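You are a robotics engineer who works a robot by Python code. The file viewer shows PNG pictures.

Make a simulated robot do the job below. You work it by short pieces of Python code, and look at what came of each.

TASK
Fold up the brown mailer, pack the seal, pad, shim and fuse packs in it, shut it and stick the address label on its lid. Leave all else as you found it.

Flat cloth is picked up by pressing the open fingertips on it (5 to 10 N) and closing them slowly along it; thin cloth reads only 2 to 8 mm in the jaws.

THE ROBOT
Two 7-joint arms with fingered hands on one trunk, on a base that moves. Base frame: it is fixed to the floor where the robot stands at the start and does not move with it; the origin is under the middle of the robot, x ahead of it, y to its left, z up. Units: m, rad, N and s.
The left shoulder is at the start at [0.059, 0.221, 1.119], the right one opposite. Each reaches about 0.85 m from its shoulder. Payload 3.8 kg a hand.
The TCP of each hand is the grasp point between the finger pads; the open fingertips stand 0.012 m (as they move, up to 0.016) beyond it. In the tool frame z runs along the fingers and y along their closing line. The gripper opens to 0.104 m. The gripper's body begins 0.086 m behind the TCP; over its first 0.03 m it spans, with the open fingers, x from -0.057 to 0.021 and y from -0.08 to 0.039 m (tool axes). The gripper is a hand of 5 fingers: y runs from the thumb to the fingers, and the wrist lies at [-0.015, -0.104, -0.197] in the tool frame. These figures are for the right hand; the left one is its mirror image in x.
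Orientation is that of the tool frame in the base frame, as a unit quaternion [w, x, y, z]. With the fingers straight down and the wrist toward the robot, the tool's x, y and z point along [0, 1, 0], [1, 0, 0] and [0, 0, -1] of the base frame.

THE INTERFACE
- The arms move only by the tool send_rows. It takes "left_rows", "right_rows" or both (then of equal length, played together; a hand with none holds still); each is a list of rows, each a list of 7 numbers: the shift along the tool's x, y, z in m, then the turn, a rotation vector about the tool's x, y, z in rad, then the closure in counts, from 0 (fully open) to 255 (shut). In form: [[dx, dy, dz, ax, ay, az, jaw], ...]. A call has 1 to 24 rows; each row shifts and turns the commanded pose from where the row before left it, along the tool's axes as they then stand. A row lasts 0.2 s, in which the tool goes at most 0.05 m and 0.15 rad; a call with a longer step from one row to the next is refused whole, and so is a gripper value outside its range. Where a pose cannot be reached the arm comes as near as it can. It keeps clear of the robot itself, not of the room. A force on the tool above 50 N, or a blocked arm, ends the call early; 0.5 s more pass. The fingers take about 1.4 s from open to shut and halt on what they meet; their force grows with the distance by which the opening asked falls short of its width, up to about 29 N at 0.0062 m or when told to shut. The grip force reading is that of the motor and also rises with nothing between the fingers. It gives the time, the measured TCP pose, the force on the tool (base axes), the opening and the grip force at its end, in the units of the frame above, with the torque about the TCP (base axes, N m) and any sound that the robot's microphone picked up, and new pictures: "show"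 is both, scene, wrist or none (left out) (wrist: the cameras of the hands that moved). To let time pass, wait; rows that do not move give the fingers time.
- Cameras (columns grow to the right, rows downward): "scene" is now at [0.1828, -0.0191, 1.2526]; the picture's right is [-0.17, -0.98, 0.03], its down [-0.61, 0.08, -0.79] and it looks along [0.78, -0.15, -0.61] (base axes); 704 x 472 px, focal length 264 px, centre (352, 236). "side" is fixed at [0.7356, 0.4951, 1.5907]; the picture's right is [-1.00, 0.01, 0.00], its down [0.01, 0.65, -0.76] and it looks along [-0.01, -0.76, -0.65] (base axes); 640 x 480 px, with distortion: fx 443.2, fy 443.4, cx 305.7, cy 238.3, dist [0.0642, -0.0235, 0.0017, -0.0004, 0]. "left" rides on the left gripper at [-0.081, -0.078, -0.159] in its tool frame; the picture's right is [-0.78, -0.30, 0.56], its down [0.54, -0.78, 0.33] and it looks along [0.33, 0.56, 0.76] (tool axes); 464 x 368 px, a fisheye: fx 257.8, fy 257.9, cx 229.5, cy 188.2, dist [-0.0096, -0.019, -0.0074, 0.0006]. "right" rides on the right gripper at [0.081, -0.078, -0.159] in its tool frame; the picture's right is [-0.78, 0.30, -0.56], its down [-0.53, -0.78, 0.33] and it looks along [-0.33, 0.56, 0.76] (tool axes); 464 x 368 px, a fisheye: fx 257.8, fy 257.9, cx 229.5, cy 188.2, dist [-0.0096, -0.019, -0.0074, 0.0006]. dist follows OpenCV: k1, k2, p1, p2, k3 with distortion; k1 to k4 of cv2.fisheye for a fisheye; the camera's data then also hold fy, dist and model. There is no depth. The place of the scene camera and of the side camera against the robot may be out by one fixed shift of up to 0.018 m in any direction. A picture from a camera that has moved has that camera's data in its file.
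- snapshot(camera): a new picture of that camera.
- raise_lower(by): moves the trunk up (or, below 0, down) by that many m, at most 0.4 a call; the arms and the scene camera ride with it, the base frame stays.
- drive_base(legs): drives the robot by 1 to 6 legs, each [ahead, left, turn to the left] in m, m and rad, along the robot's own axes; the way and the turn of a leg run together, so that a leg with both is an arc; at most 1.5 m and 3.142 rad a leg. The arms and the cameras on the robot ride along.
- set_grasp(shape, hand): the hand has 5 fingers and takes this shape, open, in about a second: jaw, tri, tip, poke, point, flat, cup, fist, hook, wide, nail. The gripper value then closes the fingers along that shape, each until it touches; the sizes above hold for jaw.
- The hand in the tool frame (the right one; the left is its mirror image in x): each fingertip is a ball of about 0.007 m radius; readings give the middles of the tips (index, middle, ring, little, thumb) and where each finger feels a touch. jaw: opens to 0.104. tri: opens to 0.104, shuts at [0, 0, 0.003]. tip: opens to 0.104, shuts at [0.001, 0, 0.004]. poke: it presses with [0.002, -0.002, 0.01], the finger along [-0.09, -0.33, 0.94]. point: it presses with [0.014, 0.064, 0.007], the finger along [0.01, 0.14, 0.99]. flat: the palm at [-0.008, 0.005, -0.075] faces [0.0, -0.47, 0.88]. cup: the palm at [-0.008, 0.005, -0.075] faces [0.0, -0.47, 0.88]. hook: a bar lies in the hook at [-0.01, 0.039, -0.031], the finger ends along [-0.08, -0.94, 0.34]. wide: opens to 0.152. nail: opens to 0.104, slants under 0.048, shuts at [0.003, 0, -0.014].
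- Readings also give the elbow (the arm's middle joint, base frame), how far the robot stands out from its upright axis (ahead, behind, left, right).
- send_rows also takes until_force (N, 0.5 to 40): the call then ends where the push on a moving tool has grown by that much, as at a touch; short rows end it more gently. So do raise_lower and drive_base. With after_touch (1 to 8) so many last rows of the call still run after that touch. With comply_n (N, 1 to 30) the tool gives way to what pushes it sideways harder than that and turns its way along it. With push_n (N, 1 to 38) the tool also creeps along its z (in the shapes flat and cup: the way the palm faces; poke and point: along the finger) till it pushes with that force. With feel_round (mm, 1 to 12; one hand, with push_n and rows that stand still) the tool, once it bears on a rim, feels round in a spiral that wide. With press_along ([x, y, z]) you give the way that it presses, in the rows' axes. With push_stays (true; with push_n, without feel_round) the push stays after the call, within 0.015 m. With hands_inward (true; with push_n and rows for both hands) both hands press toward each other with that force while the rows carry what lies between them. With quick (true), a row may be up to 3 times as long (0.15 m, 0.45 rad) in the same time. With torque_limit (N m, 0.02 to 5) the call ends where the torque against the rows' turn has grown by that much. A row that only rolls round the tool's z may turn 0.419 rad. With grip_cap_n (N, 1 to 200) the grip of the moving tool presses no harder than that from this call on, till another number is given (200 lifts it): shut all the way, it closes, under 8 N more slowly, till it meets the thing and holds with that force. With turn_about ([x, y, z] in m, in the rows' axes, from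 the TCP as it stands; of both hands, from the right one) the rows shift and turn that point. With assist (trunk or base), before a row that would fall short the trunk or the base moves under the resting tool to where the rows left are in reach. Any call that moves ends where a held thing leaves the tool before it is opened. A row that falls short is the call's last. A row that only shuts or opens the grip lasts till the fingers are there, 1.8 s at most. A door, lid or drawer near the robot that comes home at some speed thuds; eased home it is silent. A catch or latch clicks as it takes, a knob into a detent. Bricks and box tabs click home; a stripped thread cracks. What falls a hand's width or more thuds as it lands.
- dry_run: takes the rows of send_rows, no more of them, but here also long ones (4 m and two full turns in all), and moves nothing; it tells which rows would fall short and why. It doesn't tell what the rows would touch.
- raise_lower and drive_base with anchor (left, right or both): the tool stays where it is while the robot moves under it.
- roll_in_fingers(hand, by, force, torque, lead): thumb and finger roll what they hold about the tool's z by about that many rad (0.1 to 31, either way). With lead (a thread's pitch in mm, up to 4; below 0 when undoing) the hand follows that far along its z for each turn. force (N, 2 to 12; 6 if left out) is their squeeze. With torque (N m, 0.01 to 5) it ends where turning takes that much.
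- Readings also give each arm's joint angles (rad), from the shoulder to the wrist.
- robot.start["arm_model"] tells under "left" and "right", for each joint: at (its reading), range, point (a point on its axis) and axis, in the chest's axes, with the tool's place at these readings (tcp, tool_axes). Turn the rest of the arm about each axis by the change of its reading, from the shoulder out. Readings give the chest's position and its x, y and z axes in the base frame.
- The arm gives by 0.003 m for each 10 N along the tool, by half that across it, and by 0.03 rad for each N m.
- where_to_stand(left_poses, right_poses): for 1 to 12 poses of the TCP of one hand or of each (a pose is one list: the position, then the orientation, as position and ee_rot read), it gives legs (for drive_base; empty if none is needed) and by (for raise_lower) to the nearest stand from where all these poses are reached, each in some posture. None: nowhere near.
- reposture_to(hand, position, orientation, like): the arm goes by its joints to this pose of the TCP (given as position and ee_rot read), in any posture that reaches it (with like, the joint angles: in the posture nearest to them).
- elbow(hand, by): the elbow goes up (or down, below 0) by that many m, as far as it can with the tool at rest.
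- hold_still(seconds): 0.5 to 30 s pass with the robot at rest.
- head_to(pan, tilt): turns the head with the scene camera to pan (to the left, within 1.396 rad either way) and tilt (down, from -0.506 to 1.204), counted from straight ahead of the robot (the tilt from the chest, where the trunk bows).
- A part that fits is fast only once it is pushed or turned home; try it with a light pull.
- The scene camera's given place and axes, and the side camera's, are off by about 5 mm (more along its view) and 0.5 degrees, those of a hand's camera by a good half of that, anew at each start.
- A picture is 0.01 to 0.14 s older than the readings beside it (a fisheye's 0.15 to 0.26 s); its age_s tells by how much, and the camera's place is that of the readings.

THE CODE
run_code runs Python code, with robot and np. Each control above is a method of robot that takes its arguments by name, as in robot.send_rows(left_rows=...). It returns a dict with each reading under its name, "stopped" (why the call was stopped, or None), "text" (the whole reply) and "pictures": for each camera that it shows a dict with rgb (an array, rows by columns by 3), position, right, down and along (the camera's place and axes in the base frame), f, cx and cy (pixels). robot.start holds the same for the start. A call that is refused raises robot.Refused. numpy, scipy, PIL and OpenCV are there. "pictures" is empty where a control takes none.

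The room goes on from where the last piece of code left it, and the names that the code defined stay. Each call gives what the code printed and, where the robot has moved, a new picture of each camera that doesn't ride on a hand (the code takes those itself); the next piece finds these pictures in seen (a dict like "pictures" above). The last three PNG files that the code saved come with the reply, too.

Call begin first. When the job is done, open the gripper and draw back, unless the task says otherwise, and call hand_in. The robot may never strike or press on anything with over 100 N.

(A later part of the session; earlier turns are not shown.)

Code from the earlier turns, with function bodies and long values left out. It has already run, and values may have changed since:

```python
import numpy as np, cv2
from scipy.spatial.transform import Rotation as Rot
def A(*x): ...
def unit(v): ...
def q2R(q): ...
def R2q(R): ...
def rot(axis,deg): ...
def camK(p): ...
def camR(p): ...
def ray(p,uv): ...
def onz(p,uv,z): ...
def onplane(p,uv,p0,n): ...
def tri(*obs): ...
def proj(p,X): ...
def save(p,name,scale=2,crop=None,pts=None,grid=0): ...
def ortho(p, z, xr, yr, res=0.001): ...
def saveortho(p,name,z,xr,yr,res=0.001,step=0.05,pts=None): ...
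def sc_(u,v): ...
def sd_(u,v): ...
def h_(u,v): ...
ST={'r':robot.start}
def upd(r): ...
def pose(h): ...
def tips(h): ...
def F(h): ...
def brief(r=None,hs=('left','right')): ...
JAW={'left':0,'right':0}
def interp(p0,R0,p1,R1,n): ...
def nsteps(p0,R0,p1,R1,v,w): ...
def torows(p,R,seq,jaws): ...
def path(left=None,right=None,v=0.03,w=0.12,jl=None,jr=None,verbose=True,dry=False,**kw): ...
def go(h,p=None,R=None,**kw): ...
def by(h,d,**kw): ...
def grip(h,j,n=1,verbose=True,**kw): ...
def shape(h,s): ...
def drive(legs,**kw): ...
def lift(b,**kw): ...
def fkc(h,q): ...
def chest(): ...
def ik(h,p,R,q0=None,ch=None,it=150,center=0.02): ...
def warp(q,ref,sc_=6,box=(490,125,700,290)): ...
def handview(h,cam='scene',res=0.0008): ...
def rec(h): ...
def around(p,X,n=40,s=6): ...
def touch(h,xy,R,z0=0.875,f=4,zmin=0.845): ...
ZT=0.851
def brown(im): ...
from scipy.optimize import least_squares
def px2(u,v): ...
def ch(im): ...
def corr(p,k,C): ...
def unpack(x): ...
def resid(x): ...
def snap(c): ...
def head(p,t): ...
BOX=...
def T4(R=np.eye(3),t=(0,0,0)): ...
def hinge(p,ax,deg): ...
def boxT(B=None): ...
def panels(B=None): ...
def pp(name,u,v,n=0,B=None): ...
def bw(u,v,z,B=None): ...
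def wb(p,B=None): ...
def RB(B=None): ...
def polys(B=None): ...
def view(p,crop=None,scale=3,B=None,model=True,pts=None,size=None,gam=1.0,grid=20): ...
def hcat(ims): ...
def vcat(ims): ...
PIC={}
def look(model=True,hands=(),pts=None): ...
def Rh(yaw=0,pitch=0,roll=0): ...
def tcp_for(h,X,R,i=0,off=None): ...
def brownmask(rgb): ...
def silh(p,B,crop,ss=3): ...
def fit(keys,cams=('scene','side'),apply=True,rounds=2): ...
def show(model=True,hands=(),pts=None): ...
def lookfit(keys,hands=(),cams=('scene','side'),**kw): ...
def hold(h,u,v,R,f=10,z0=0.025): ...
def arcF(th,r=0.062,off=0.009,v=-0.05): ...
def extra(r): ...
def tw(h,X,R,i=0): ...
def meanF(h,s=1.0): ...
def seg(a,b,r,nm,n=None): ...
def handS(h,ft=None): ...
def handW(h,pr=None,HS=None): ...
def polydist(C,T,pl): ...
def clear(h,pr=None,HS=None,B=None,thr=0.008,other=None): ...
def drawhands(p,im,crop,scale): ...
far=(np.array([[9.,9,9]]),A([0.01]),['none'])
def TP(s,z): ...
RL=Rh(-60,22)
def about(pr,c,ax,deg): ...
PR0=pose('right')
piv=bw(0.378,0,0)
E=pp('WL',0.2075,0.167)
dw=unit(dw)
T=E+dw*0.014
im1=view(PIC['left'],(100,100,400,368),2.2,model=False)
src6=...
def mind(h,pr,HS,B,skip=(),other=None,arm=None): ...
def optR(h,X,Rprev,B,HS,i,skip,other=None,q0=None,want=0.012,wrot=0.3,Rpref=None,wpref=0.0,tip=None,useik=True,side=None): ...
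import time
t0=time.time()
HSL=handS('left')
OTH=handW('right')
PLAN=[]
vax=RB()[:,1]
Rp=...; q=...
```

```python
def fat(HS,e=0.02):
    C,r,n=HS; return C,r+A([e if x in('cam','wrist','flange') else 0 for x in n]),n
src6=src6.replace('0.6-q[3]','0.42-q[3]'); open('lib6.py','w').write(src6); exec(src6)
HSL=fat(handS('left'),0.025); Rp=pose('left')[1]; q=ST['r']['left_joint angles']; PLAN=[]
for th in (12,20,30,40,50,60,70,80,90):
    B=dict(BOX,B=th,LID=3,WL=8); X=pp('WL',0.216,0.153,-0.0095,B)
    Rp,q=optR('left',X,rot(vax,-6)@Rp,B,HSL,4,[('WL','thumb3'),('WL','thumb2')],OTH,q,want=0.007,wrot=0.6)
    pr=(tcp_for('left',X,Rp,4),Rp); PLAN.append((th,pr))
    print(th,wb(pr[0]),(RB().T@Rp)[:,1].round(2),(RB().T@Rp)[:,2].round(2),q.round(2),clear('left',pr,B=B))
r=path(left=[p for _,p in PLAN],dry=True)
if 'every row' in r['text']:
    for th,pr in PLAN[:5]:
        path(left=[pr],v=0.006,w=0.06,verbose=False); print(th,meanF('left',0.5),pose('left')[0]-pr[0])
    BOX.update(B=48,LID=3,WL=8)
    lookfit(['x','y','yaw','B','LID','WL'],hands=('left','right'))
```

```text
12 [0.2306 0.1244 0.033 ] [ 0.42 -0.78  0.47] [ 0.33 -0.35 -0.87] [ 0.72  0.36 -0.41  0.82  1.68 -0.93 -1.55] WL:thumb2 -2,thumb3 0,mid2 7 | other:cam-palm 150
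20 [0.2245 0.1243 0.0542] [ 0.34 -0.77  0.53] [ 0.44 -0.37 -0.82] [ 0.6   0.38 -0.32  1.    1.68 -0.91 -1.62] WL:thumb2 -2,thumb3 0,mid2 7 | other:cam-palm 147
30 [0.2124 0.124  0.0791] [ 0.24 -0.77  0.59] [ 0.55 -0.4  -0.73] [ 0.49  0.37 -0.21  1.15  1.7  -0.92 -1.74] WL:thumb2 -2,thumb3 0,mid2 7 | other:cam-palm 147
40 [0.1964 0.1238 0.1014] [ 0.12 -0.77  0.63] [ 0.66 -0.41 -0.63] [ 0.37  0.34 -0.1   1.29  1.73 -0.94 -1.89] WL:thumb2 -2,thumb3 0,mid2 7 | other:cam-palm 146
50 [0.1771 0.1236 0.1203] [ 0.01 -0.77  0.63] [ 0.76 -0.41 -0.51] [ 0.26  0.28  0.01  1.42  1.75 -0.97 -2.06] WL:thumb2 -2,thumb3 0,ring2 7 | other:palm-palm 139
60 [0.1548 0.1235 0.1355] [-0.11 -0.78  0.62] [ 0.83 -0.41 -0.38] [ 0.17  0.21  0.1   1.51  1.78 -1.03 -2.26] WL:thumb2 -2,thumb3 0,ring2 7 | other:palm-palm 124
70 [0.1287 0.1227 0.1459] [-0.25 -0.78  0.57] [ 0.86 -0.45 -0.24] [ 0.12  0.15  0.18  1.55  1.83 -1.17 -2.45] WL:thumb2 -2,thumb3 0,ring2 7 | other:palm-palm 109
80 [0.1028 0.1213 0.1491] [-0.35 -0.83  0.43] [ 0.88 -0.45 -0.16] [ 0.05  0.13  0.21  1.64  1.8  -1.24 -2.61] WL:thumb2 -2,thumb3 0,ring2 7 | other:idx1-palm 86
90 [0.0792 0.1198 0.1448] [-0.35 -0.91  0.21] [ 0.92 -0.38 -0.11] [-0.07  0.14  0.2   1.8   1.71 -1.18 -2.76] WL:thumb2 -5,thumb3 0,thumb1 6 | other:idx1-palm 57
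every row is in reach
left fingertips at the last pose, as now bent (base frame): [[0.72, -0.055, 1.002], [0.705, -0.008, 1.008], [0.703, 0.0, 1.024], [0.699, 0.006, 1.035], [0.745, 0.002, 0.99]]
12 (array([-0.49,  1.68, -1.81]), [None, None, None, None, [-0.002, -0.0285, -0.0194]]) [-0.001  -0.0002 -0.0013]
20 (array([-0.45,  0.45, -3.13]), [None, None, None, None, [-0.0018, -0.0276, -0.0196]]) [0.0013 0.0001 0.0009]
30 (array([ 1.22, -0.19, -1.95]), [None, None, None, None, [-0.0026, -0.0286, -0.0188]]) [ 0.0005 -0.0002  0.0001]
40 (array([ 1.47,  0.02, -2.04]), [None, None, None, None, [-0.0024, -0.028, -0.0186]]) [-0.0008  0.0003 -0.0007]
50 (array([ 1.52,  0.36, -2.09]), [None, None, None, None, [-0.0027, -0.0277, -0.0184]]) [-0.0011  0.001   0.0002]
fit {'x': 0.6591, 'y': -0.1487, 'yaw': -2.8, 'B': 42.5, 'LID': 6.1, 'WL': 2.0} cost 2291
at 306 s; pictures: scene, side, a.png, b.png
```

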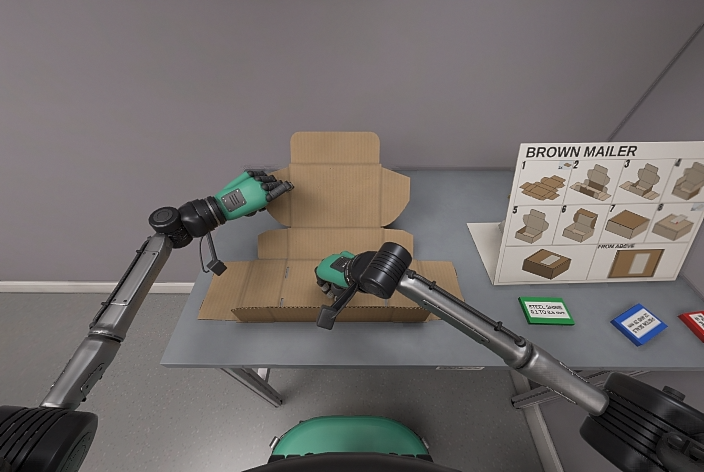

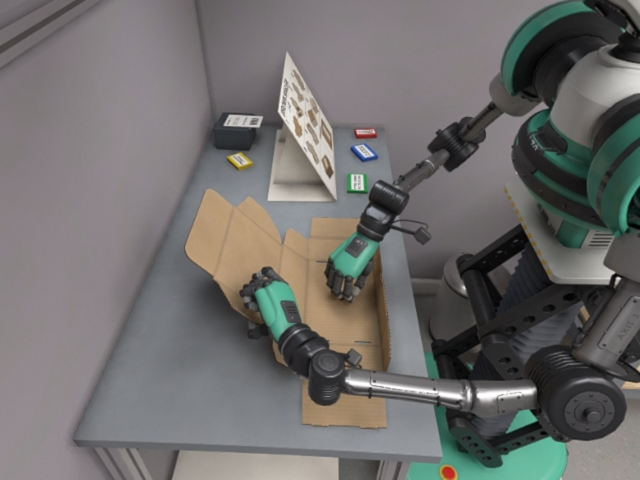

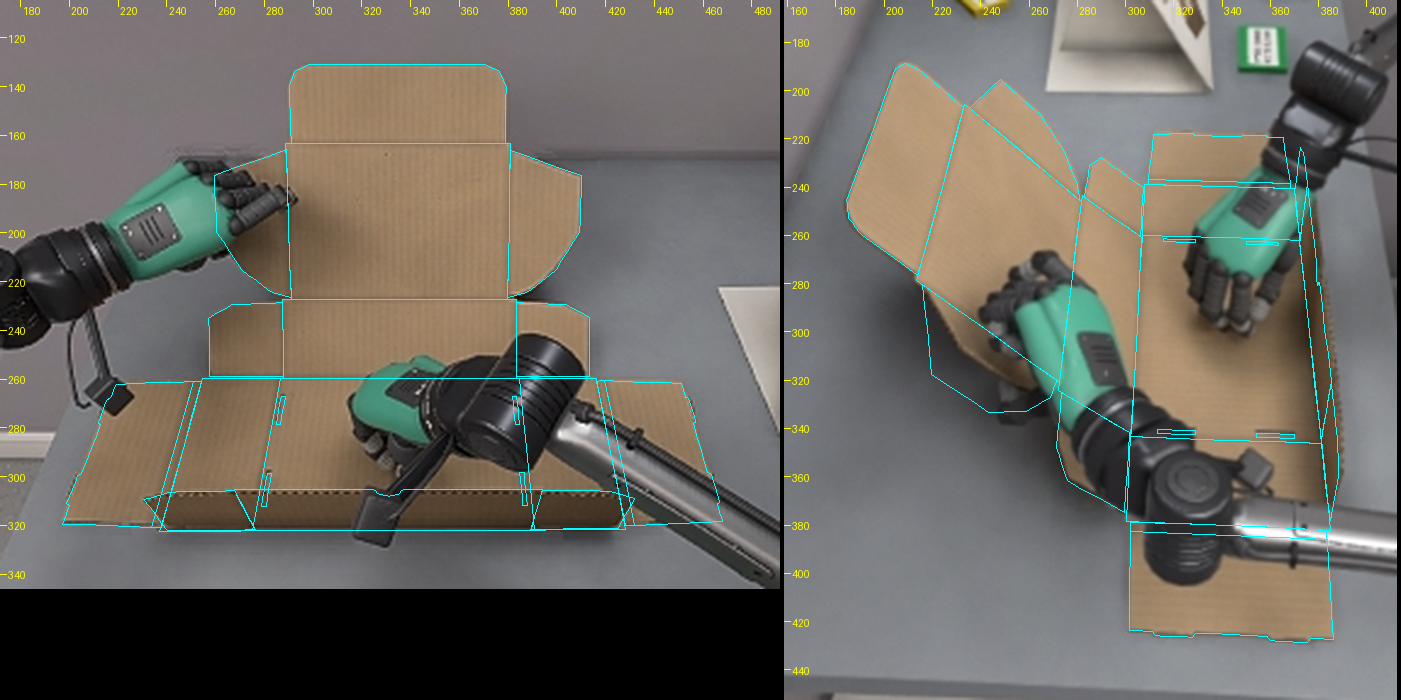

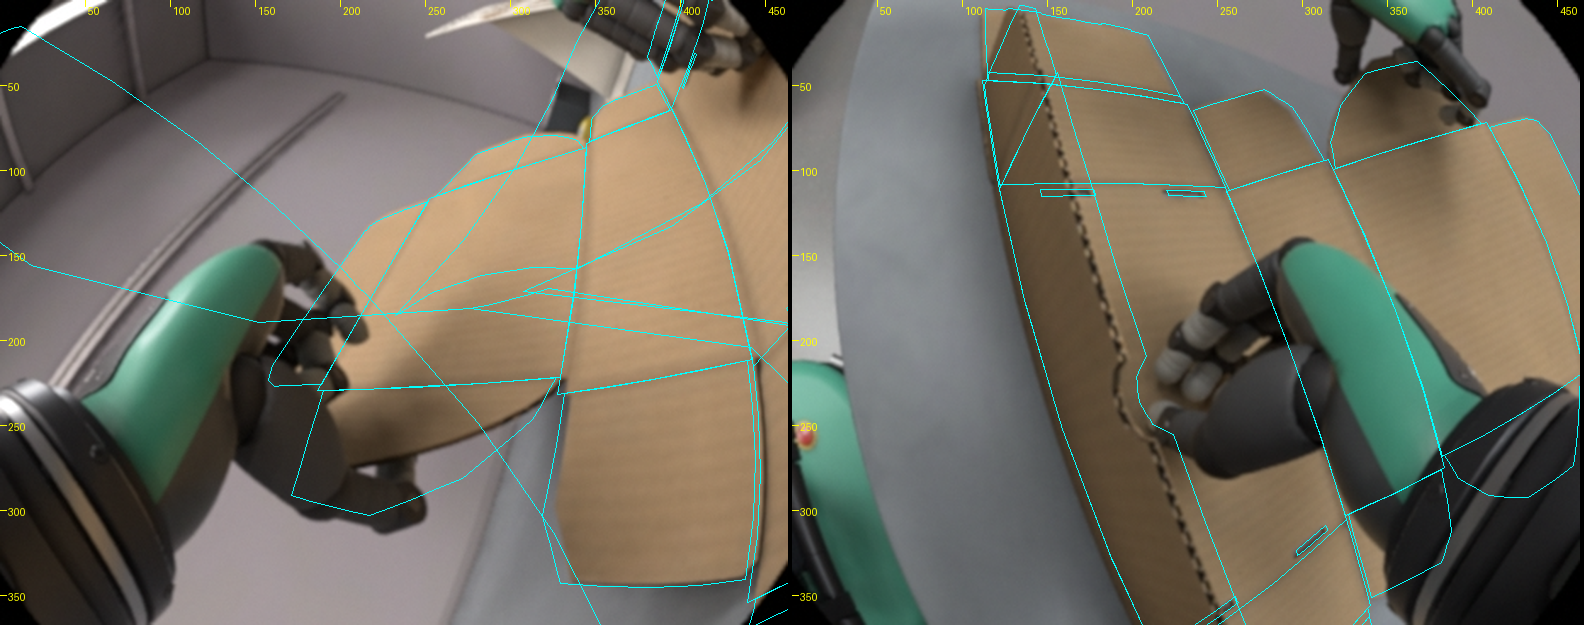

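```python
BOX['F']=86
def setwing():
    t=tips('left')[4]
    f=lambda x:[(np.linalg.inv(panels(dict(BOX,WL=x[0]))['WL'][0])@np.r_[t,1])[2]+0.0085]
    BOX['WL']=float(least_squares(f,[20.]).x[0]); print('WL',BOX['WL'],(np.linalg.inv(panels()['WL'][0])@np.r_[t,1])[:3])
setwing()
Rp=pose('left')[1]; q=ST['r']['left_joint angles']; PLAN=[]
for th in (46,55,65,75,85):
    B=dict(BOX,B=th,LID=6,WL=BOX['WL']); X=pp('WL',0.222,0.153,-0.0085,B)
    Rp,q=optR('left',X,rot(vax,-5)@Rp,B,HSL,4,[('WL','thumb3')],OTH,q,want=0.004,wrot=0.6)
    pr=(tcp_for('left',X,Rp,4),Rp); PLAN.append((th,pr))
    print(th,wb(pr[0]),(RB().T@Rp)[:,1].round(2),(RB().T@Rp)[:,2].round(2),q.round(2),clear('left',pr,B=B))
r=path(left=[p for _,p in PLAN],dry=True)
if 'every row' in r['text']:
    for th,pr in PLAN:
        path(left=[pr],v=0.006,w=0.06,verbose=False); print(th,meanF('left',0.5),pose('left')[0]-pr[0])
    BOX.update(B=85)
    lookfit(['x','y','yaw','B','LID'],hands=('left','right')); setwing()
```

```text
WL 24.691906194496685 [ 0.2134  0.1554 -0.0085]
46 [0.1663 0.1229 0.1366] [-0.25 -0.67  0.7 ] [ 0.74 -0.6  -0.31] [ 0.36  0.26  0.06  1.19  1.98 -1.26 -2.36] WL:thumb3 -1,thumb2 4,thumb1 7 | other:idx1-palm 145
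55 [0.1442 0.1233 0.1494] [-0.34 -0.65  0.68] [ 0.75 -0.63 -0.22] [ 0.31  0.19  0.17  1.26  1.95 -1.38 -2.42] WL:thumb3 -1,thumb2 5,ring2 7 | other:idx1-palm 136
65 [0.118  0.1235 0.1592] [-0.43 -0.63  0.65] [ 0.75 -0.65 -0.13] [ 0.25  0.15  0.23  1.33  1.95 -1.47 -2.49] WL:thumb3 -1,ring2 4,thumb2 5 | other:idx1-palm 124
75 [0.0897 0.1221 0.1614] [-0.54 -0.66  0.53] [ 0.73 -0.67 -0.09] [ 0.2   0.17  0.24  1.42  1.94 -1.54 -2.59] WL:thumb3 -1,ring2 4,thumb2 5 | other:idx1-palm 106
85 [0.0613 0.1208 0.1579] [-0.63 -0.69  0.37] [ 0.72 -0.69 -0.07] [ 0.13  0.2   0.23  1.52  1.91 -1.59 -2.7 ] WL:thumb3 -1,ring2 4,thumb2 4 | other:idx2-palm 86
every row is in reach
left fingertips at the last pose, as now bent (base frame): [[0.699, -0.043, 1.021], [0.702, 0.007, 1.02], [0.704, 0.018, 1.034], [0.703, 0.026, 1.044], [0.74, 0.0, 0.997]]
46 (array([ 0.6 ,  1.15, -1.87]), [None, None, None, None, [-0.0021, -0.0253, -0.0165]]) [ 0.0022 -0.0006  0.0002]
55 (array([ 1.53,  0.51, -0.87]), [None, None, None, None, [-0.0041, -0.0268, -0.0152]]) [ 0.0003 -0.0006  0.0014]
65 (array([ 1.78,  0.  , -0.69]), [None, None, None, None, [-0.0037, -0.026, -0.0151]]) [-0.0009 -0.      0.    ]
75 (array([1.93, 0.62, 0.36]), [None, None, None, None, [-0.0033, -0.0253, -0.0137]]) [ 0.0006  0.0013 -0.0008]
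85 (array([ 0.97,  1.03, -0.57]), [None, None, None, None, [-0.0034, -0.0258, -0.0132]]) [ 0.001   0.0004 -0.0014]
fit {'x': 0.6615, 'y': -0.1481, 'yaw': -2.8, 'B': 80.7, 'LID': 4.1} cost 2285
WL 39.52635021356171 [ 0.2194  0.1584 -0.0085]
at 317 s; pictures: scene, side, a.png, b.png
```

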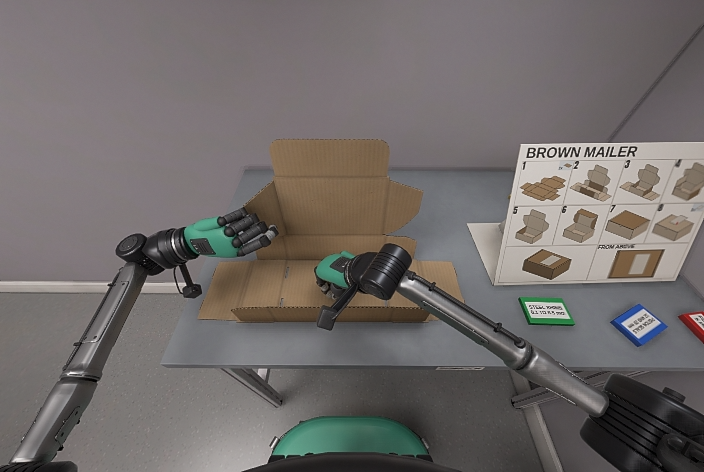

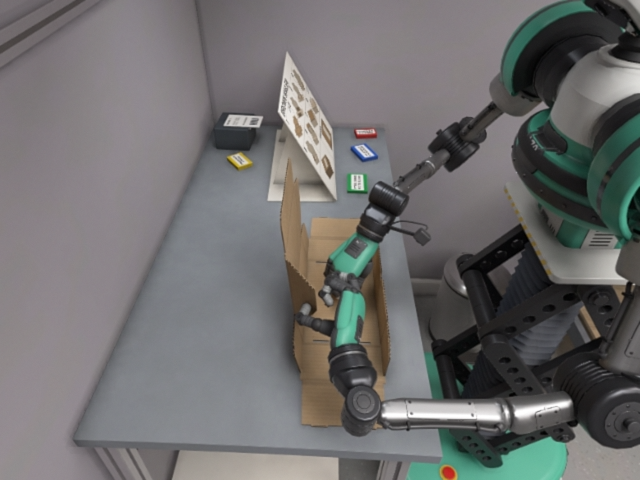

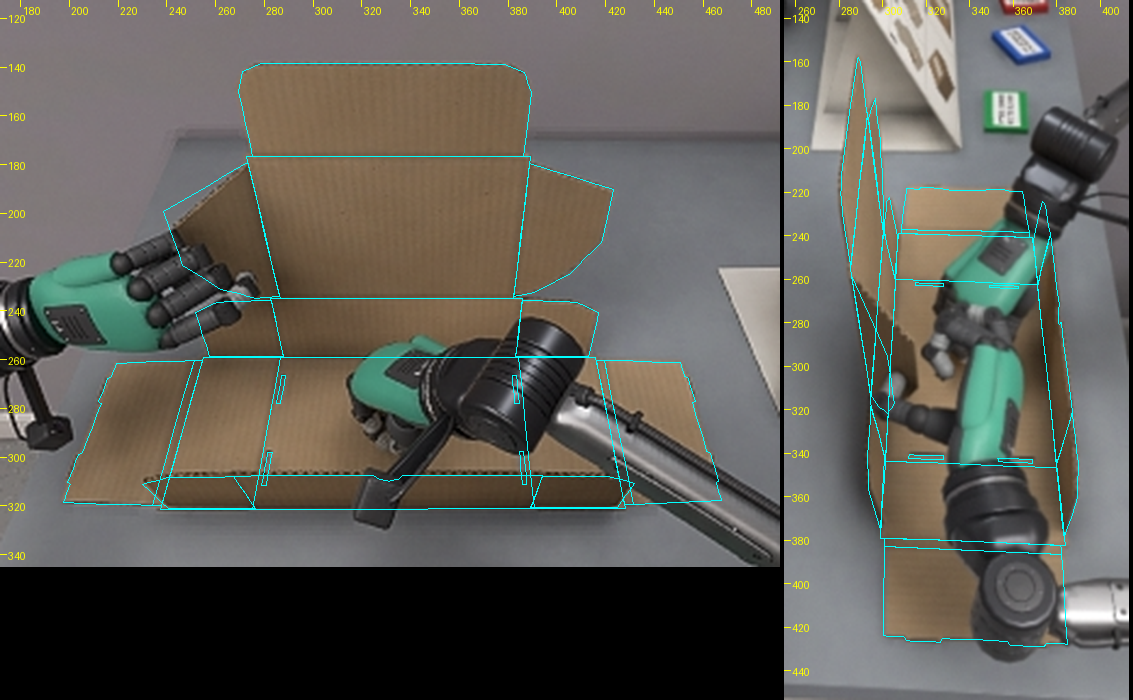

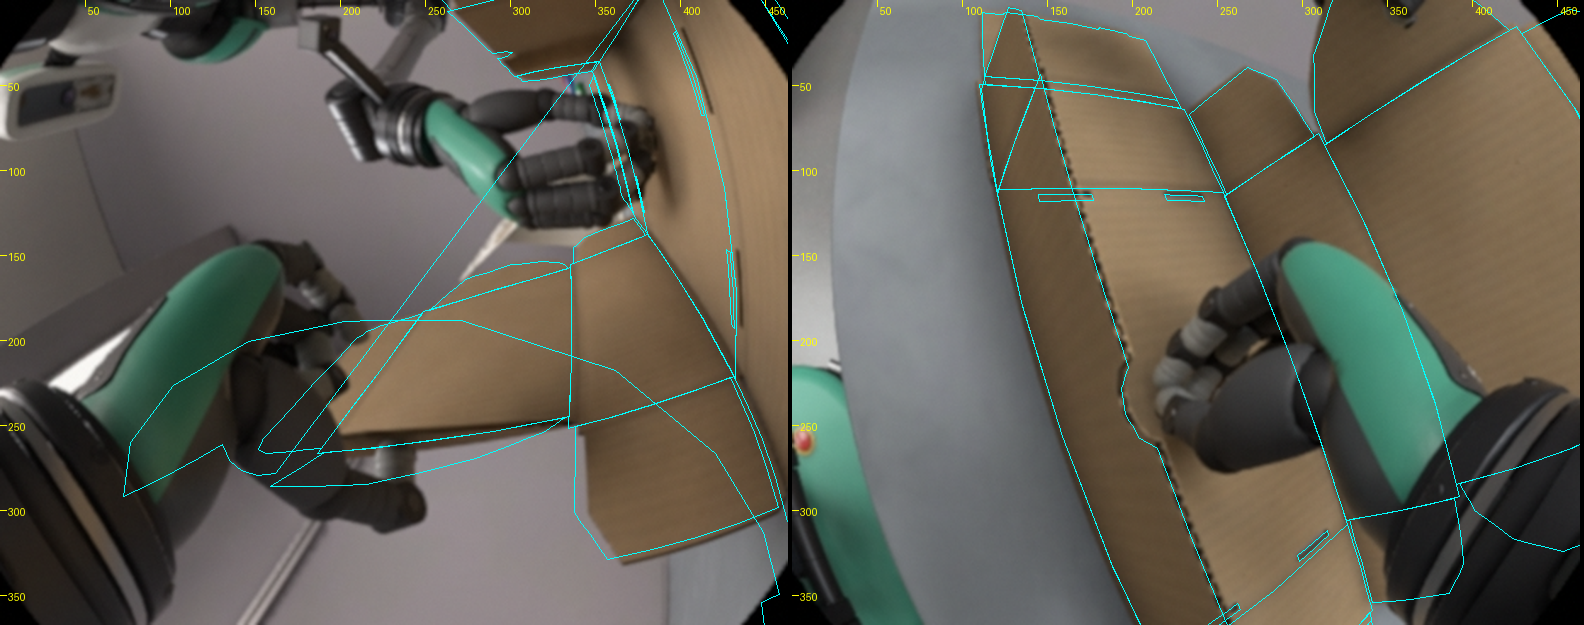

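```python
path(left=[PLAN[3][1],PLAN[2][1],PLAN[1][1],PLAN[0][1]],v=0.008,w=0.08); print(meanF('left',0.5))
by('left',RB()@A(0.005,0.07,0.0),v=0.01)
by('left',RB()@A(-0.02,0.04,0.02),v=0.02)
BOX.update(B=55,LID=0,WL=15)
lookfit(['x','y','yaw','B','LID','WL'],hands=('left','right'))
HSR=handS('right'); out=[]
B=dict(BOX,B=122,LID=4,F=88)
for u in (-0.055,-0.04,-0.025):
  for v in (-0.1,-0.06,0.0,0.05):
    for yaw in (30,50,70,90):
      for pt in (0,15):
        for ro in (0,-12,-24):
          R=Rh(yaw,pt,ro); C,r_,n=handW('right',(A(0,0,0),R),HSR); z=(C[:,2]-r_).min()
          pr=(bw(u,v,0.002-z),R); d=mind('right',pr,HSR,B); d.pop('base'); d.pop('table'); d.pop('SR')
          out.append((round(min(d.values()),4),u,v,yaw,pt,ro,min(d,key=d.get)))
out.sort(reverse=True); print(*out[:14],sep='\n')
```

```text
>> left_touch: [-, -, -, -, [-0.0023, -0.0264, -0.0157]]
  >> right_still pressing with: 20
  >> right_touch: [[0.0087, 0.006, 0.0088], [-0.0073, 0.0056, 0.0099], -, -, [0.0026, -0.0055, 0.0098]]
L [ 0.8317 -0.0357  0.9874] err [ 0.0005 -0.0016 -0.0002] ang 0.2 F [0.9, -0.2, -0.5] gap 0.049 gf 0.1
(array([ 0.39,  0.31, -0.02]), [None, None, None, None, [-0.0029, -0.0258, -0.0175]])
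  >> right_still pressing with: 20
  >> right_touch: [[0.0094, 0.0061, 0.009], [-0.007, 0.006, 0.0103], -, -, [0.003, -0.0049, 0.0091]]
L [0.8382 0.0348 0.9912] err [-0.002   0.0009  0.0036] ang 0.0 F [0.2, 0.8, 0.7] gap 0.0487 gf 0.1
  >> right_still pressing with: 20
  >> right_touch: [[0.009, 0.0072, 0.0084], [-0.0073, 0.0065, 0.01], -, -, [0.0025, -0.0055, 0.0089]]
L [0.8192 0.0748 1.0101] err [-0.001  -0.0009 -0.0011] ang 0.3 F [-0.3, -0.1, 0.3] gap 0.0487 gf 0.1
fit {'x': 0.6609, 'y': -0.1477, 'yaw': -2.9, 'B': 46.3, 'LID': -1.0, 'WL': 8.7} cost 1469
(np.float64(-0.0024), -0.04, -0.1, 90, 15, -12, 'LID')
(np.float64(-0.0029), -0.025, -0.1, 90, 0, -24, 'WR')
(np.float64(-0.003), -0.025, -0.06, 90, 15, -24, 'F')
(np.float64(-0.003), -0.025, -0.1, 90, 15, -24, 'F')
(np.float64(-0.0042), -0.025, -0.06, 90, 0, -24, 'WR')
(np.float64(-0.005), -0.025, 0.05, 30, 15, 0, 'LID')
(np.float64(-0.005), -0.025, 0.0, 30, 15, 0, 'LID')
(np.float64(-0.005), -0.025, -0.06, 30, 15, 0, 'LID')
(np.float64(-0.005), -0.025, -0.1, 30, 15, 0, 'WR')
(np.float64(-0.0059), -0.04, 0.0, 30, 0, -12, 'F')
(np.float64(-0.006), -0.025, -0.06, 70, 0, -24, 'LID')
(np.float64(-0.006), -0.025, -0.1, 70, 0, -24, 'LID')
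(np.float64(-0.0065), -0.04, -0.06, 70, 0, -12, 'LID')
(np.float64(-0.0065), -0.04, -0.1, 70, 0, -12, 'LID')
at 324 s; pictures: scene, side, a.png, b.png
```

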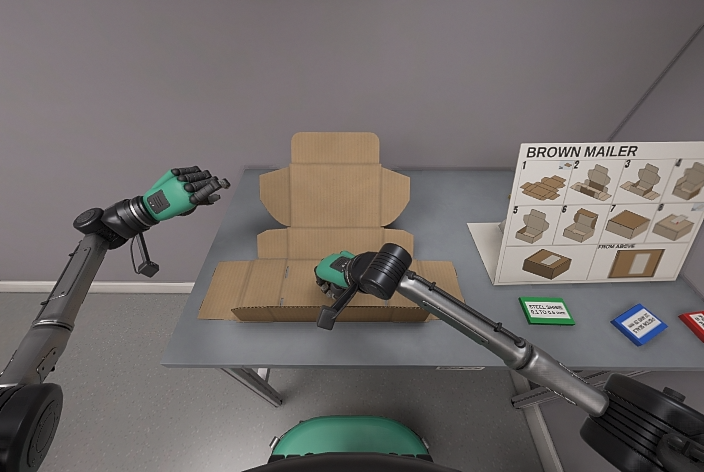

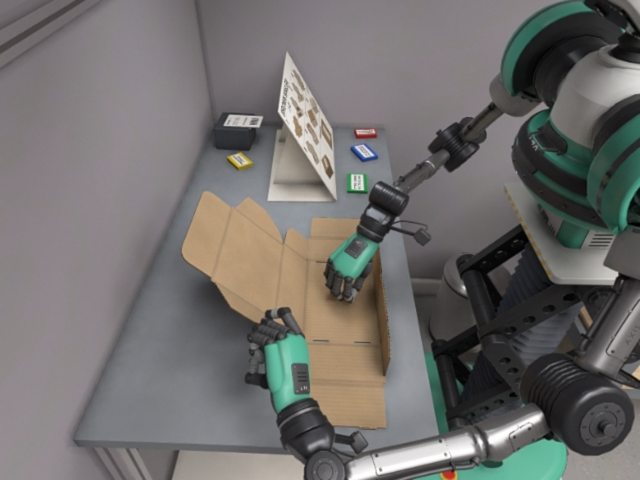

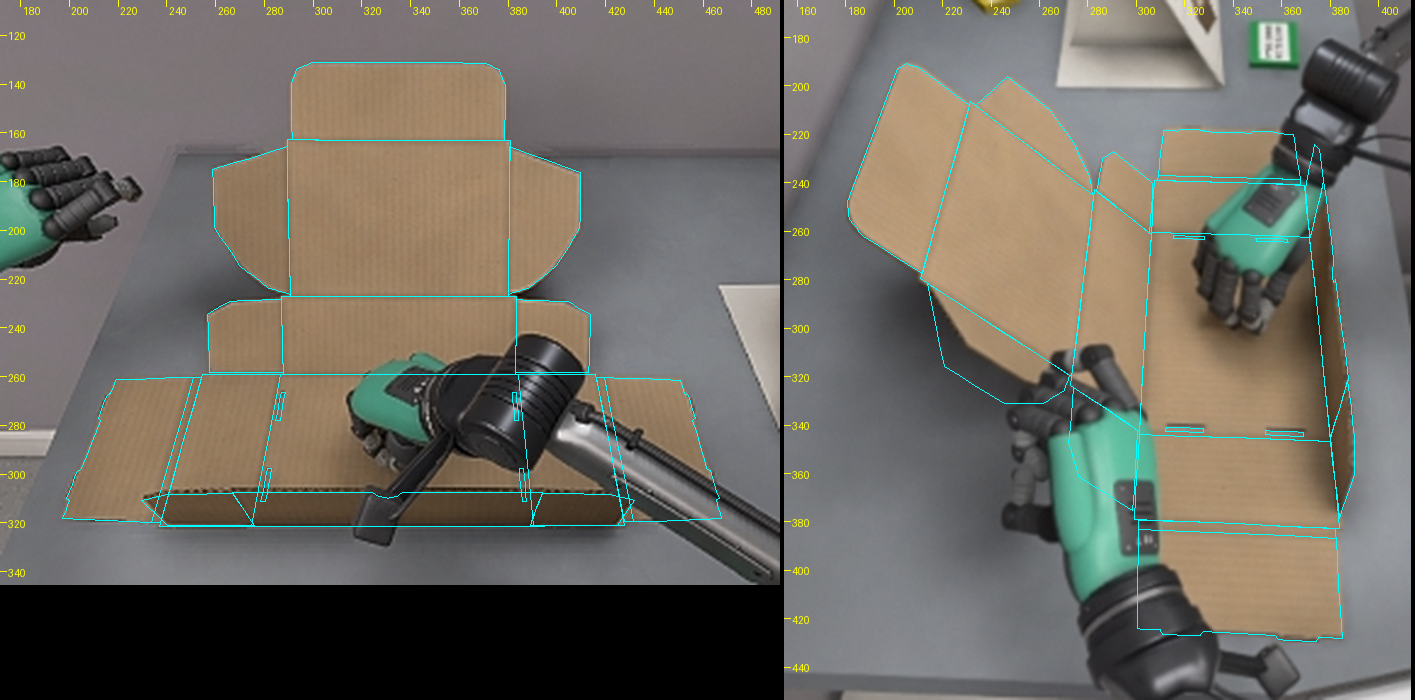

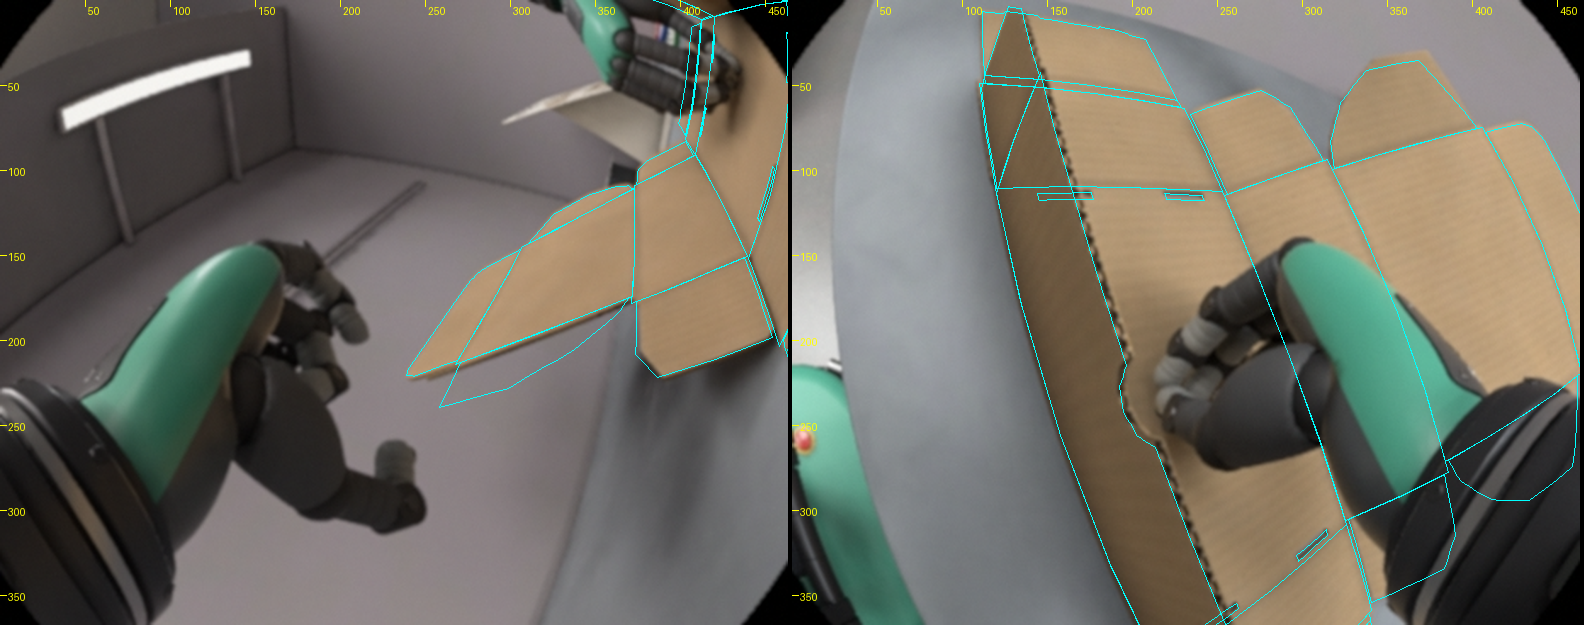

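```python
BOX.update(WL=28,F=87)
FTJ={0:[[0.0059,0.0584,0.0035],[-0.0108,0.0594,0.003],[-0.0281,0.0593,0.0],[-0.0437,0.0566,-0.0186],[0.0001,-0.0596,0.0013]],255:[[0.006,0.007,0.004],[-0.011,0.007,0.004],[-0.027,0.008,0],[-0.042,0.01,-0.012],[0,-0.008,0.003]]}
def jawtips(h,j):
    t=A(FTJ[0])+(A(FTJ[255])-A(FTJ[0]))*j/255
    if j>40: t[3,2]=-0.0124
    return t*(A(1,1,1) if h=='right' else A(-1,1,1))
B=dict(BOX,B=124,LID=4)
for j in (100,130):
  for uf in (-0.045,-0.035):
    for pt in (-4,-8):
        ft=jawtips('right',j); HS=handS('right',ft); R=Rh(5,pt); pr=(bw(uf,-0.03,0.011)-R@ft[1],R)
        print(j,uf,pt,clear('right',pr,HS,B,thr=0.015,other=far),ik('right',*pr)[0].round(2))
# left pusher
ft=jawtips('left',0); HSL=fat(handS('left',ft),0.02)
def lidR(th,beta,gam=0):
    n=RB()@A(-np.sin(np.radians(th)),0,np.cos(np.radians(th))); v=RB()[:,1]; b=np.radians(beta)
    z=-v*np.cos(b)+n*np.sin(b); y=-n*np.cos(b)-v*np.sin(b); R=np.stack([np.cross(y,z),y,z],1); return rot(n,gam)@R
for th in (50,70,90,110,124):
  for beta,gam in ((35,0),(35,-20),(45,-20)):
    B=dict(BOX,B=th,LID=2); X=pp('LID',0.195,0.085,-0.0095,B); R=lidR(th,beta,gam); pr=(X-R@ft[1],R)
    best=min((ik('left',*pr,q0=q0) for q0 in ([0.5,0.5,-0.5,1.3,0,0,0],[0.5,0.5,-0.5,1.3,-1.5,-0.5,1.5],[0.5,0.5,-0.5,1.3,1.5,-1,0.5],[0.5,0.5,-0.5,1.3,0,0,2.5])),key=lambda s:s[1]+s[2]*0.01-0.01*s[3])
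    print(th,beta,gam,wb(pr[0]+R@A(0.015,-0.104,-0.197)).round(2),best[0].round(2),round(best[1],3),clear('left',pr,HSL,B,other=far))
```

```text
100 -0.045 -4 base:idx3 0,mid3 0,ring3 3 | F:palm 14 | table:idx3 2 | other:cam-none 14730 [ 0.07  0.25 -0.9   2.09 -0.23 -1.52  0.82]
100 -0.045 -8 base:idx3 0,mid3 0,ring3 3 | F:thumb1 15 | TUCK:flange 14 | table:idx3 2 | other:cam-none 14718 [ 0.17  0.28 -0.93  2.06 -0.1  -1.6   0.86]
100 -0.035 -4 base:idx3 0,mid3 0,ring3 3 | F:thumb1 9 | table:idx3 2 | other:cam-none 14725 [ 0.11  0.26 -0.9   2.06 -0.2  -1.52  0.83]
100 -0.035 -8 base:idx3 0,mid3 0,ring3 3 | F:thumb1 6,thumb2 14 | TUCK:wrist 5,flange 6 | table:idx3 2 | other:cam-none 14713 [ 0.19  0.27 -0.92  2.04 -0.09 -1.59  0.86]
130 -0.045 -4 base:idx3 0,mid3 0,ring3 3 | F:thumb1 11 | table:idx3 2 | other:cam-none 14726 [ 0.1   0.25 -0.9   2.07 -0.21 -1.52  0.83]
130 -0.045 -8 base:idx3 0,mid3 0,ring3 3 | F:thumb1 8 | TUCK:wrist 9,flange 9 | table:idx3 2 | other:cam-none 14715 [ 0.19  0.27 -0.92  2.05 -0.1  -1.59  0.86]
130 -0.035 -4 base:idx3 0,mid3 0,ring3 3 | F:thumb1 2,thumb2 11,thumb3 14 | table:idx3 2 | other:cam-none 14721 [ 0.14  0.26 -0.9   2.04 -0.18 -1.52  0.84]
130 -0.035 -8 base:idx3 0,mid3 0,ring3 3 | F:thumb1 -1,thumb2 7,thumb3 13 | LID:palm 11,flange 11 | TUCK:wrist -1,flange 2 | table:idx3 2 | other:cam-none 14710 [ 0.23  0.28 -0.93  2.02 -0.06 -1.58  0.88]
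50 35 0 [0.14 0.34 0.1 ] [ 0.9   0.32 -0.44  0.28  2.07 -1.71  0.26] 0.02 LID:idx3 -1,mid3 0,ring3 1 | other:cam-none 14359
50 35 -20 [0.2  0.33 0.16] [ 1.11  0.27 -0.55  0.16  1.79 -1.8   0.26] 0.031 LID:idx3 -1,mid3 0,ring3 1 | WL:thumb1 -3,thumb2 2,ring3 8 | other:wrist-none 14329
50 45 -20 [0.23 0.33 0.13] [ 1.12  0.26 -0.56  0.14  1.83 -1.94  0.27] 0.07 LID:idx3 -1,mid3 0,ring3 2 | WL:thumb2 2,thumb1 5 | other:wrist-none 14328
70 35 0 [0.11 0.34 0.11] [ 0.69  0.37 -0.26  0.65  1.99 -1.68  0.07] 0.0 LID:idx3 -1,mid3 0,ring3 1 | other:cam-none 14376
70 35 -20 [0.14 0.33 0.2 ] [ 0.8   0.51 -0.56  0.84  1.96 -1.59  0.22] 0.0 LID:idx3 -1,mid3 0,ring3 1 | WL:thumb1 -3,thumb2 2,ring3 8 | other:wrist-none 14345
70 45 -20 [0.18 0.33 0.18] [ 1.06  0.32 -0.59  0.28  1.85 -1.86 -0.  ] 0.011 LID:idx3 -1,mid3 0,ring3 2 | WL:thumb2 2,thumb1 5 | other:wrist-none 14332
90 35 0 [0.07 0.34 0.12] [ 1.09  0.8  -1.74  1.    0.14  1.35  2.48] 0.0 LID:idx3 -1,mid3 0,ring3 1 | other:cam-none 14411
90 35 -20 [0.07 0.33 0.2 ] [ 0.48  0.68 -0.43  1.32  1.99 -1.38  0.05] 0.0 LID:idx3 -1,mid3 0,ring3 1 | WL:thumb1 -3,thumb2 2,ring3 8 | other:wrist-none 14381
90 45 -20 [0.11 0.33 0.2 ] [ 0.71  0.62 -0.59  1.06  2.04 -1.58 -0.04] 0.0 LID:idx3 -1,mid3 0,ring3 2 | WL:thumb2 2,thumb1 5 | other:wrist-none 14357
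110 35 0 [0.03 0.34 0.1 ] [ 0.93  0.91 -1.56  1.17  0.02  1.29  2.13] 0.0 LID:idx3 -1,mid3 0,ring3 1 | other:wrist-none 14447
110 35 -20 [-0.    0.33  0.19] [ 0.19  0.77 -0.3   1.6   2.03 -1.19 -0.29] 0.0 LID:idx3 -1,mid3 0,ring3 1 | WL:thumb1 -3,thumb2 2,ring3 8 | other:wrist-none 14432
110 45 -20 [0.04 0.33 0.2 ] [ 0.41  0.79 -0.47  1.45  2.05 -1.35 -0.28] 0.0 LID:idx3 -1,mid3 0,ring3 2 | WL:thumb2 2,thumb1 5 | other:wrist-none 14401
124 35 0 [0.   0.34 0.09] [ 0.86  0.95 -1.52  1.23  0.    1.28  1.84] 0.0 LID:idx3 -1,mid3 0,ring3 1 | eFL:thumb3 3 | other:wrist-none 14472
124 35 -20 [-0.04  0.33  0.16] [ 0.64  1.2  -1.2   1.69 -0.3   0.78  2.09] 0.0 LID:idx3 -1,mid3 0,ring3 1 | WL:thumb1 -3,thumb2 2,ring3 8 | eFL:thumb3 -7 | other:wrist-none 14469
124 45 -20 [-0.01  0.33  0.19] [ 1.13  1.17 -1.69  1.62 -0.29  0.87  2.16] 0.0 LID:idx3 -1,mid3 0,ring3 2 | WL:thumb2 2,thumb1 5 | other:wrist-none 14435
at 324 s; pictures: none, as the robot has not moved
```

```python
by('right',[0,0,0.10],verbose=False)
go('right',bw(-0.10,-0.04,0.12),Rh(10,-4),verbose=False)
grip('right',100,verbose=False)
by('left',RB()@A(-0.06,0.06,0.03),v=0.03,verbose=False)
drive([[0.04,0,0]])
R=Rh(8,-4); P=tcp_for('right',bw(-0.042,-0.03,0.011),R,1); u_,v_,_=wb(P)
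print(ik('right',P,R)[:4],clear('right',(P,R)))
def hold(h,u,v,R,f=10,z0=0.025,z1=0.028):
    go(h,bw(u,v,z0),R,verbose=False); go(h,bw(u,v,z1),R,verbose=False,v=0.015)
    go(h,bw(u,v,0.0),R,until_force=3,v=0.003,verbose=False)
    r=grip(h,JAW[h],n=6,push_n=f,press_along=[float(x) for x in R.T@A(0,0,-1)],push_stays=True,verbose=False)
    print('hold',wb(pose(h)[0]),F(h))
hold('right',u_,v_,R,f=18,z0=0.11)
print(wb(tips('right')))
lookfit(['x','y','yaw','B'])
ft=jawtips('left',0); HSL=fat(handS('left',ft),0.02); PLAN=[]; q=[0.9,0.32,-0.44,0.6,2.07,-1.71,0.26]
for th,beta,gam in ((40,33,0),(55,33,-5),(70,35,-10),(85,38,-13),(100,42,-16),(112,45,-20),(124,47,-20)):
    B=dict(BOX,B=th,LID=2); X=pp('LID',0.195,0.085,-0.0095,B); R=lidR(th,beta,gam); pr=(X-R@ft[1],R); s=ik('left',*pr,q0=q); q=s[0]; PLAN.append((th,pr))
    print(th,q.round(2),round(s[1],3),clear('left',pr,HSL,B))
```

```text
base [0.294, -0.163, -0.052] [0.506, 0.382, 0.573, 0.372]
(array([ 0.013 ,  0.3115, -0.952 ,  2.1728, -0.2643, -1.5201,  0.8293]), np.float64(3.409857298598124e-08), np.float64(6.827244501741081e-06), np.float64(0.34047698198942955)) base:idx3 -1,mid3 0,ring3 3 | table:idx3 1 | other:cam-idx1 295
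hold [-0.0798 -0.0242  0.0152] [-2.9 -1.3 19.5]
[[-0.0441 -0.0129  0.0102]
 [-0.0424 -0.0308  0.0101]
 [-0.0381 -0.0454  0.013 ]
 [-0.0321 -0.0591  0.0261]
 [-0.1198 -0.0298  0.0142]]
fit {'x': 0.6571, 'y': -0.1477, 'yaw': -3.1, 'B': 45.7} cost 1216
40 [ 0.81  0.29 -0.19  0.36  1.82 -1.72  0.44] 0.0 LID:idx3 -1,mid3 0,ring3 1 | other:ring3-idx1 187
55 [ 0.61  0.41 -0.27  0.82  1.94 -1.64  0.4 ] 0.0 LID:idx3 -1,mid3 0,ring3 1 | WL:thumb1 6 | other:ring3-idx1 174
70 [ 0.5   0.51 -0.3   1.08  1.98 -1.59  0.25] 0.0 LID:idx3 -1,mid3 0,ring3 1 | WL:thumb1 4 | other:ring3-idx1 159
85 [ 0.39  0.59 -0.28  1.29  1.99 -1.54  0.07] 0.0 LID:idx3 -1,mid3 0,ring3 1 | WL:thumb1 3,thumb2 6 | other:ring3-idx1 143
100 [ 0.27  0.67 -0.25  1.48  1.98 -1.48 -0.12] 0.0 LID:idx3 -1,mid3 0,ring3 1 | WL:thumb1 4,thumb2 4 | other:idx3-palm 122
112 [ 0.14  0.73 -0.2   1.66  1.92 -1.4  -0.24] 0.0 LID:idx3 -1,mid3 0,ring3 2 | WL:thumb2 2,thumb1 5 | other:idx3-palm 101
124 [-0.    0.74 -0.13  1.76  1.9  -1.33 -0.45] 0.0 LID:idx3 0,mid3 0,ring3 2 | WL:thumb2 2 | other:idx3-palm 83
at 337 s; pictures: scene, side, a.png
```

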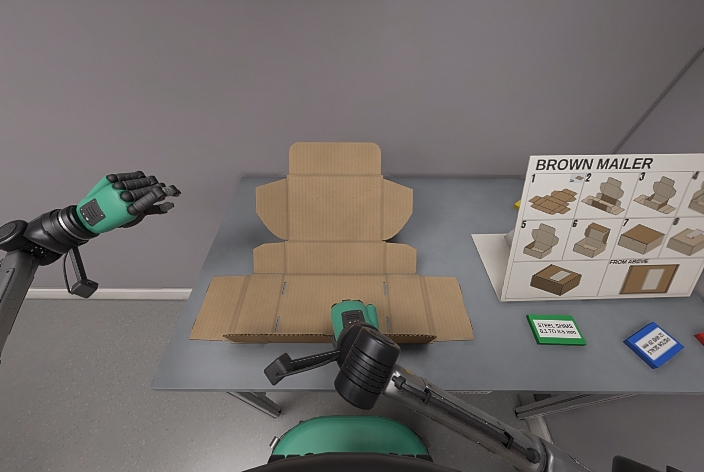

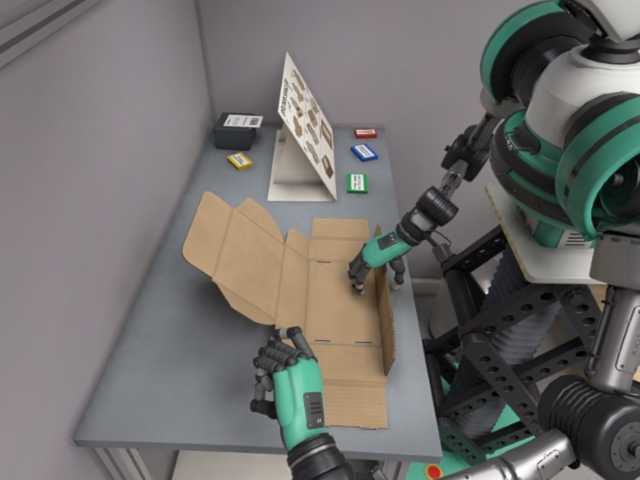

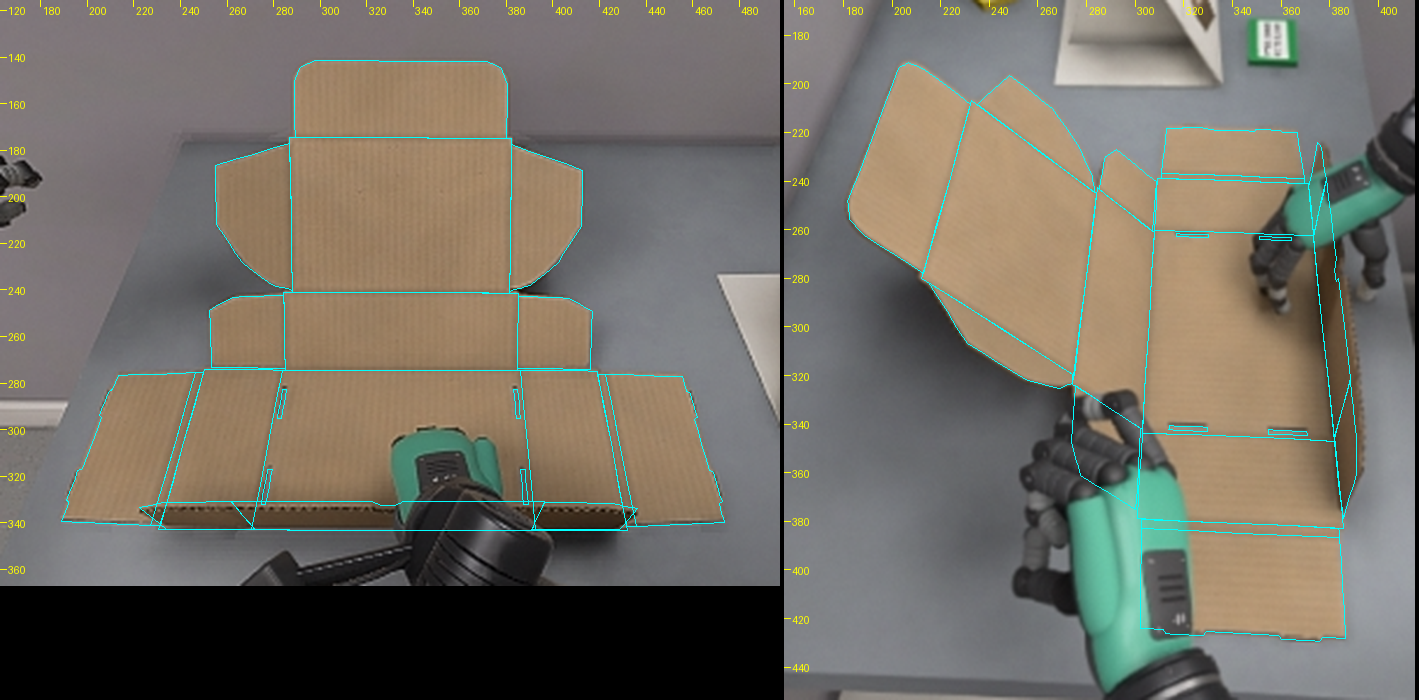

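```python
B=dict(BOX,B=41,LID=0); X=pp('LID',0.195,0.085,-0.0095,B); R=lidR(45,30,0); pr0=(X-R@ft[1],R); vax=RB()[:,1]
pre=(pr0[0]+RB()@A(-0.03,0.12,0.01),R)
W=[(bw(0.10,0.27,0.17),Rh(-70,30)),(bw(0.10,0.27,0.15),lidR(10,30,-10)),pre]
shape('left','jaw')
r=path(left=W+[pr0],dry=True)
p_=pose('left')
for w in W+[pr0]:
    for x in interp(*p_,*w,3): print(clear('left',x,thr=0.02))
    p_=w
```

```text
left hand would fall short: row 2, 3 (row 2: joint 6 at its end (1 is at the shoulder); short by 0.006 m and 0.698 rad; another posture of the arm reaches the last pose; with assist the robot looks for a place from which the rows are in reach)
left fingertips at the last pose, as now bent (base frame): [[0.844, -0.071, 0.934], [0.832, -0.07, 0.924], [0.817, -0.065, 0.915], [0.811, -0.049, 0.899], [0.774, -0.008, 1.002]]
other:idx1-cam 297
other:idx3-palm 287
other:idx3-palm 274
other:idx3-palm 288
other:mid3-idx1 282
other:mid3-idx1 260
other:ring3-idx1 255
other:ring3-idx1 250
other:ring3-idx1 248
WL:mid3 15,idx3 15 | eBL:lit3 1,ring3 9,lit2 9 | other:ring3-idx1 222
B:ring3 13 | LID:mid3 9,idx3 11,ring3 15 | WL:ring3 3,mid3 3,idx3 5 | eBL:lit3 0,ring3 10,lit2 11 | other:ring3-idx1 201
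B:lit3 9,ring3 14 | LID:ring3 1,mid3 5,idx3 6 | WL:thumb1 6,lit3 8,ring3 9 | eBL:lit3 12,palm 15 | other:ring3-idx1 186
at 338 s; pictures: scene, side
```

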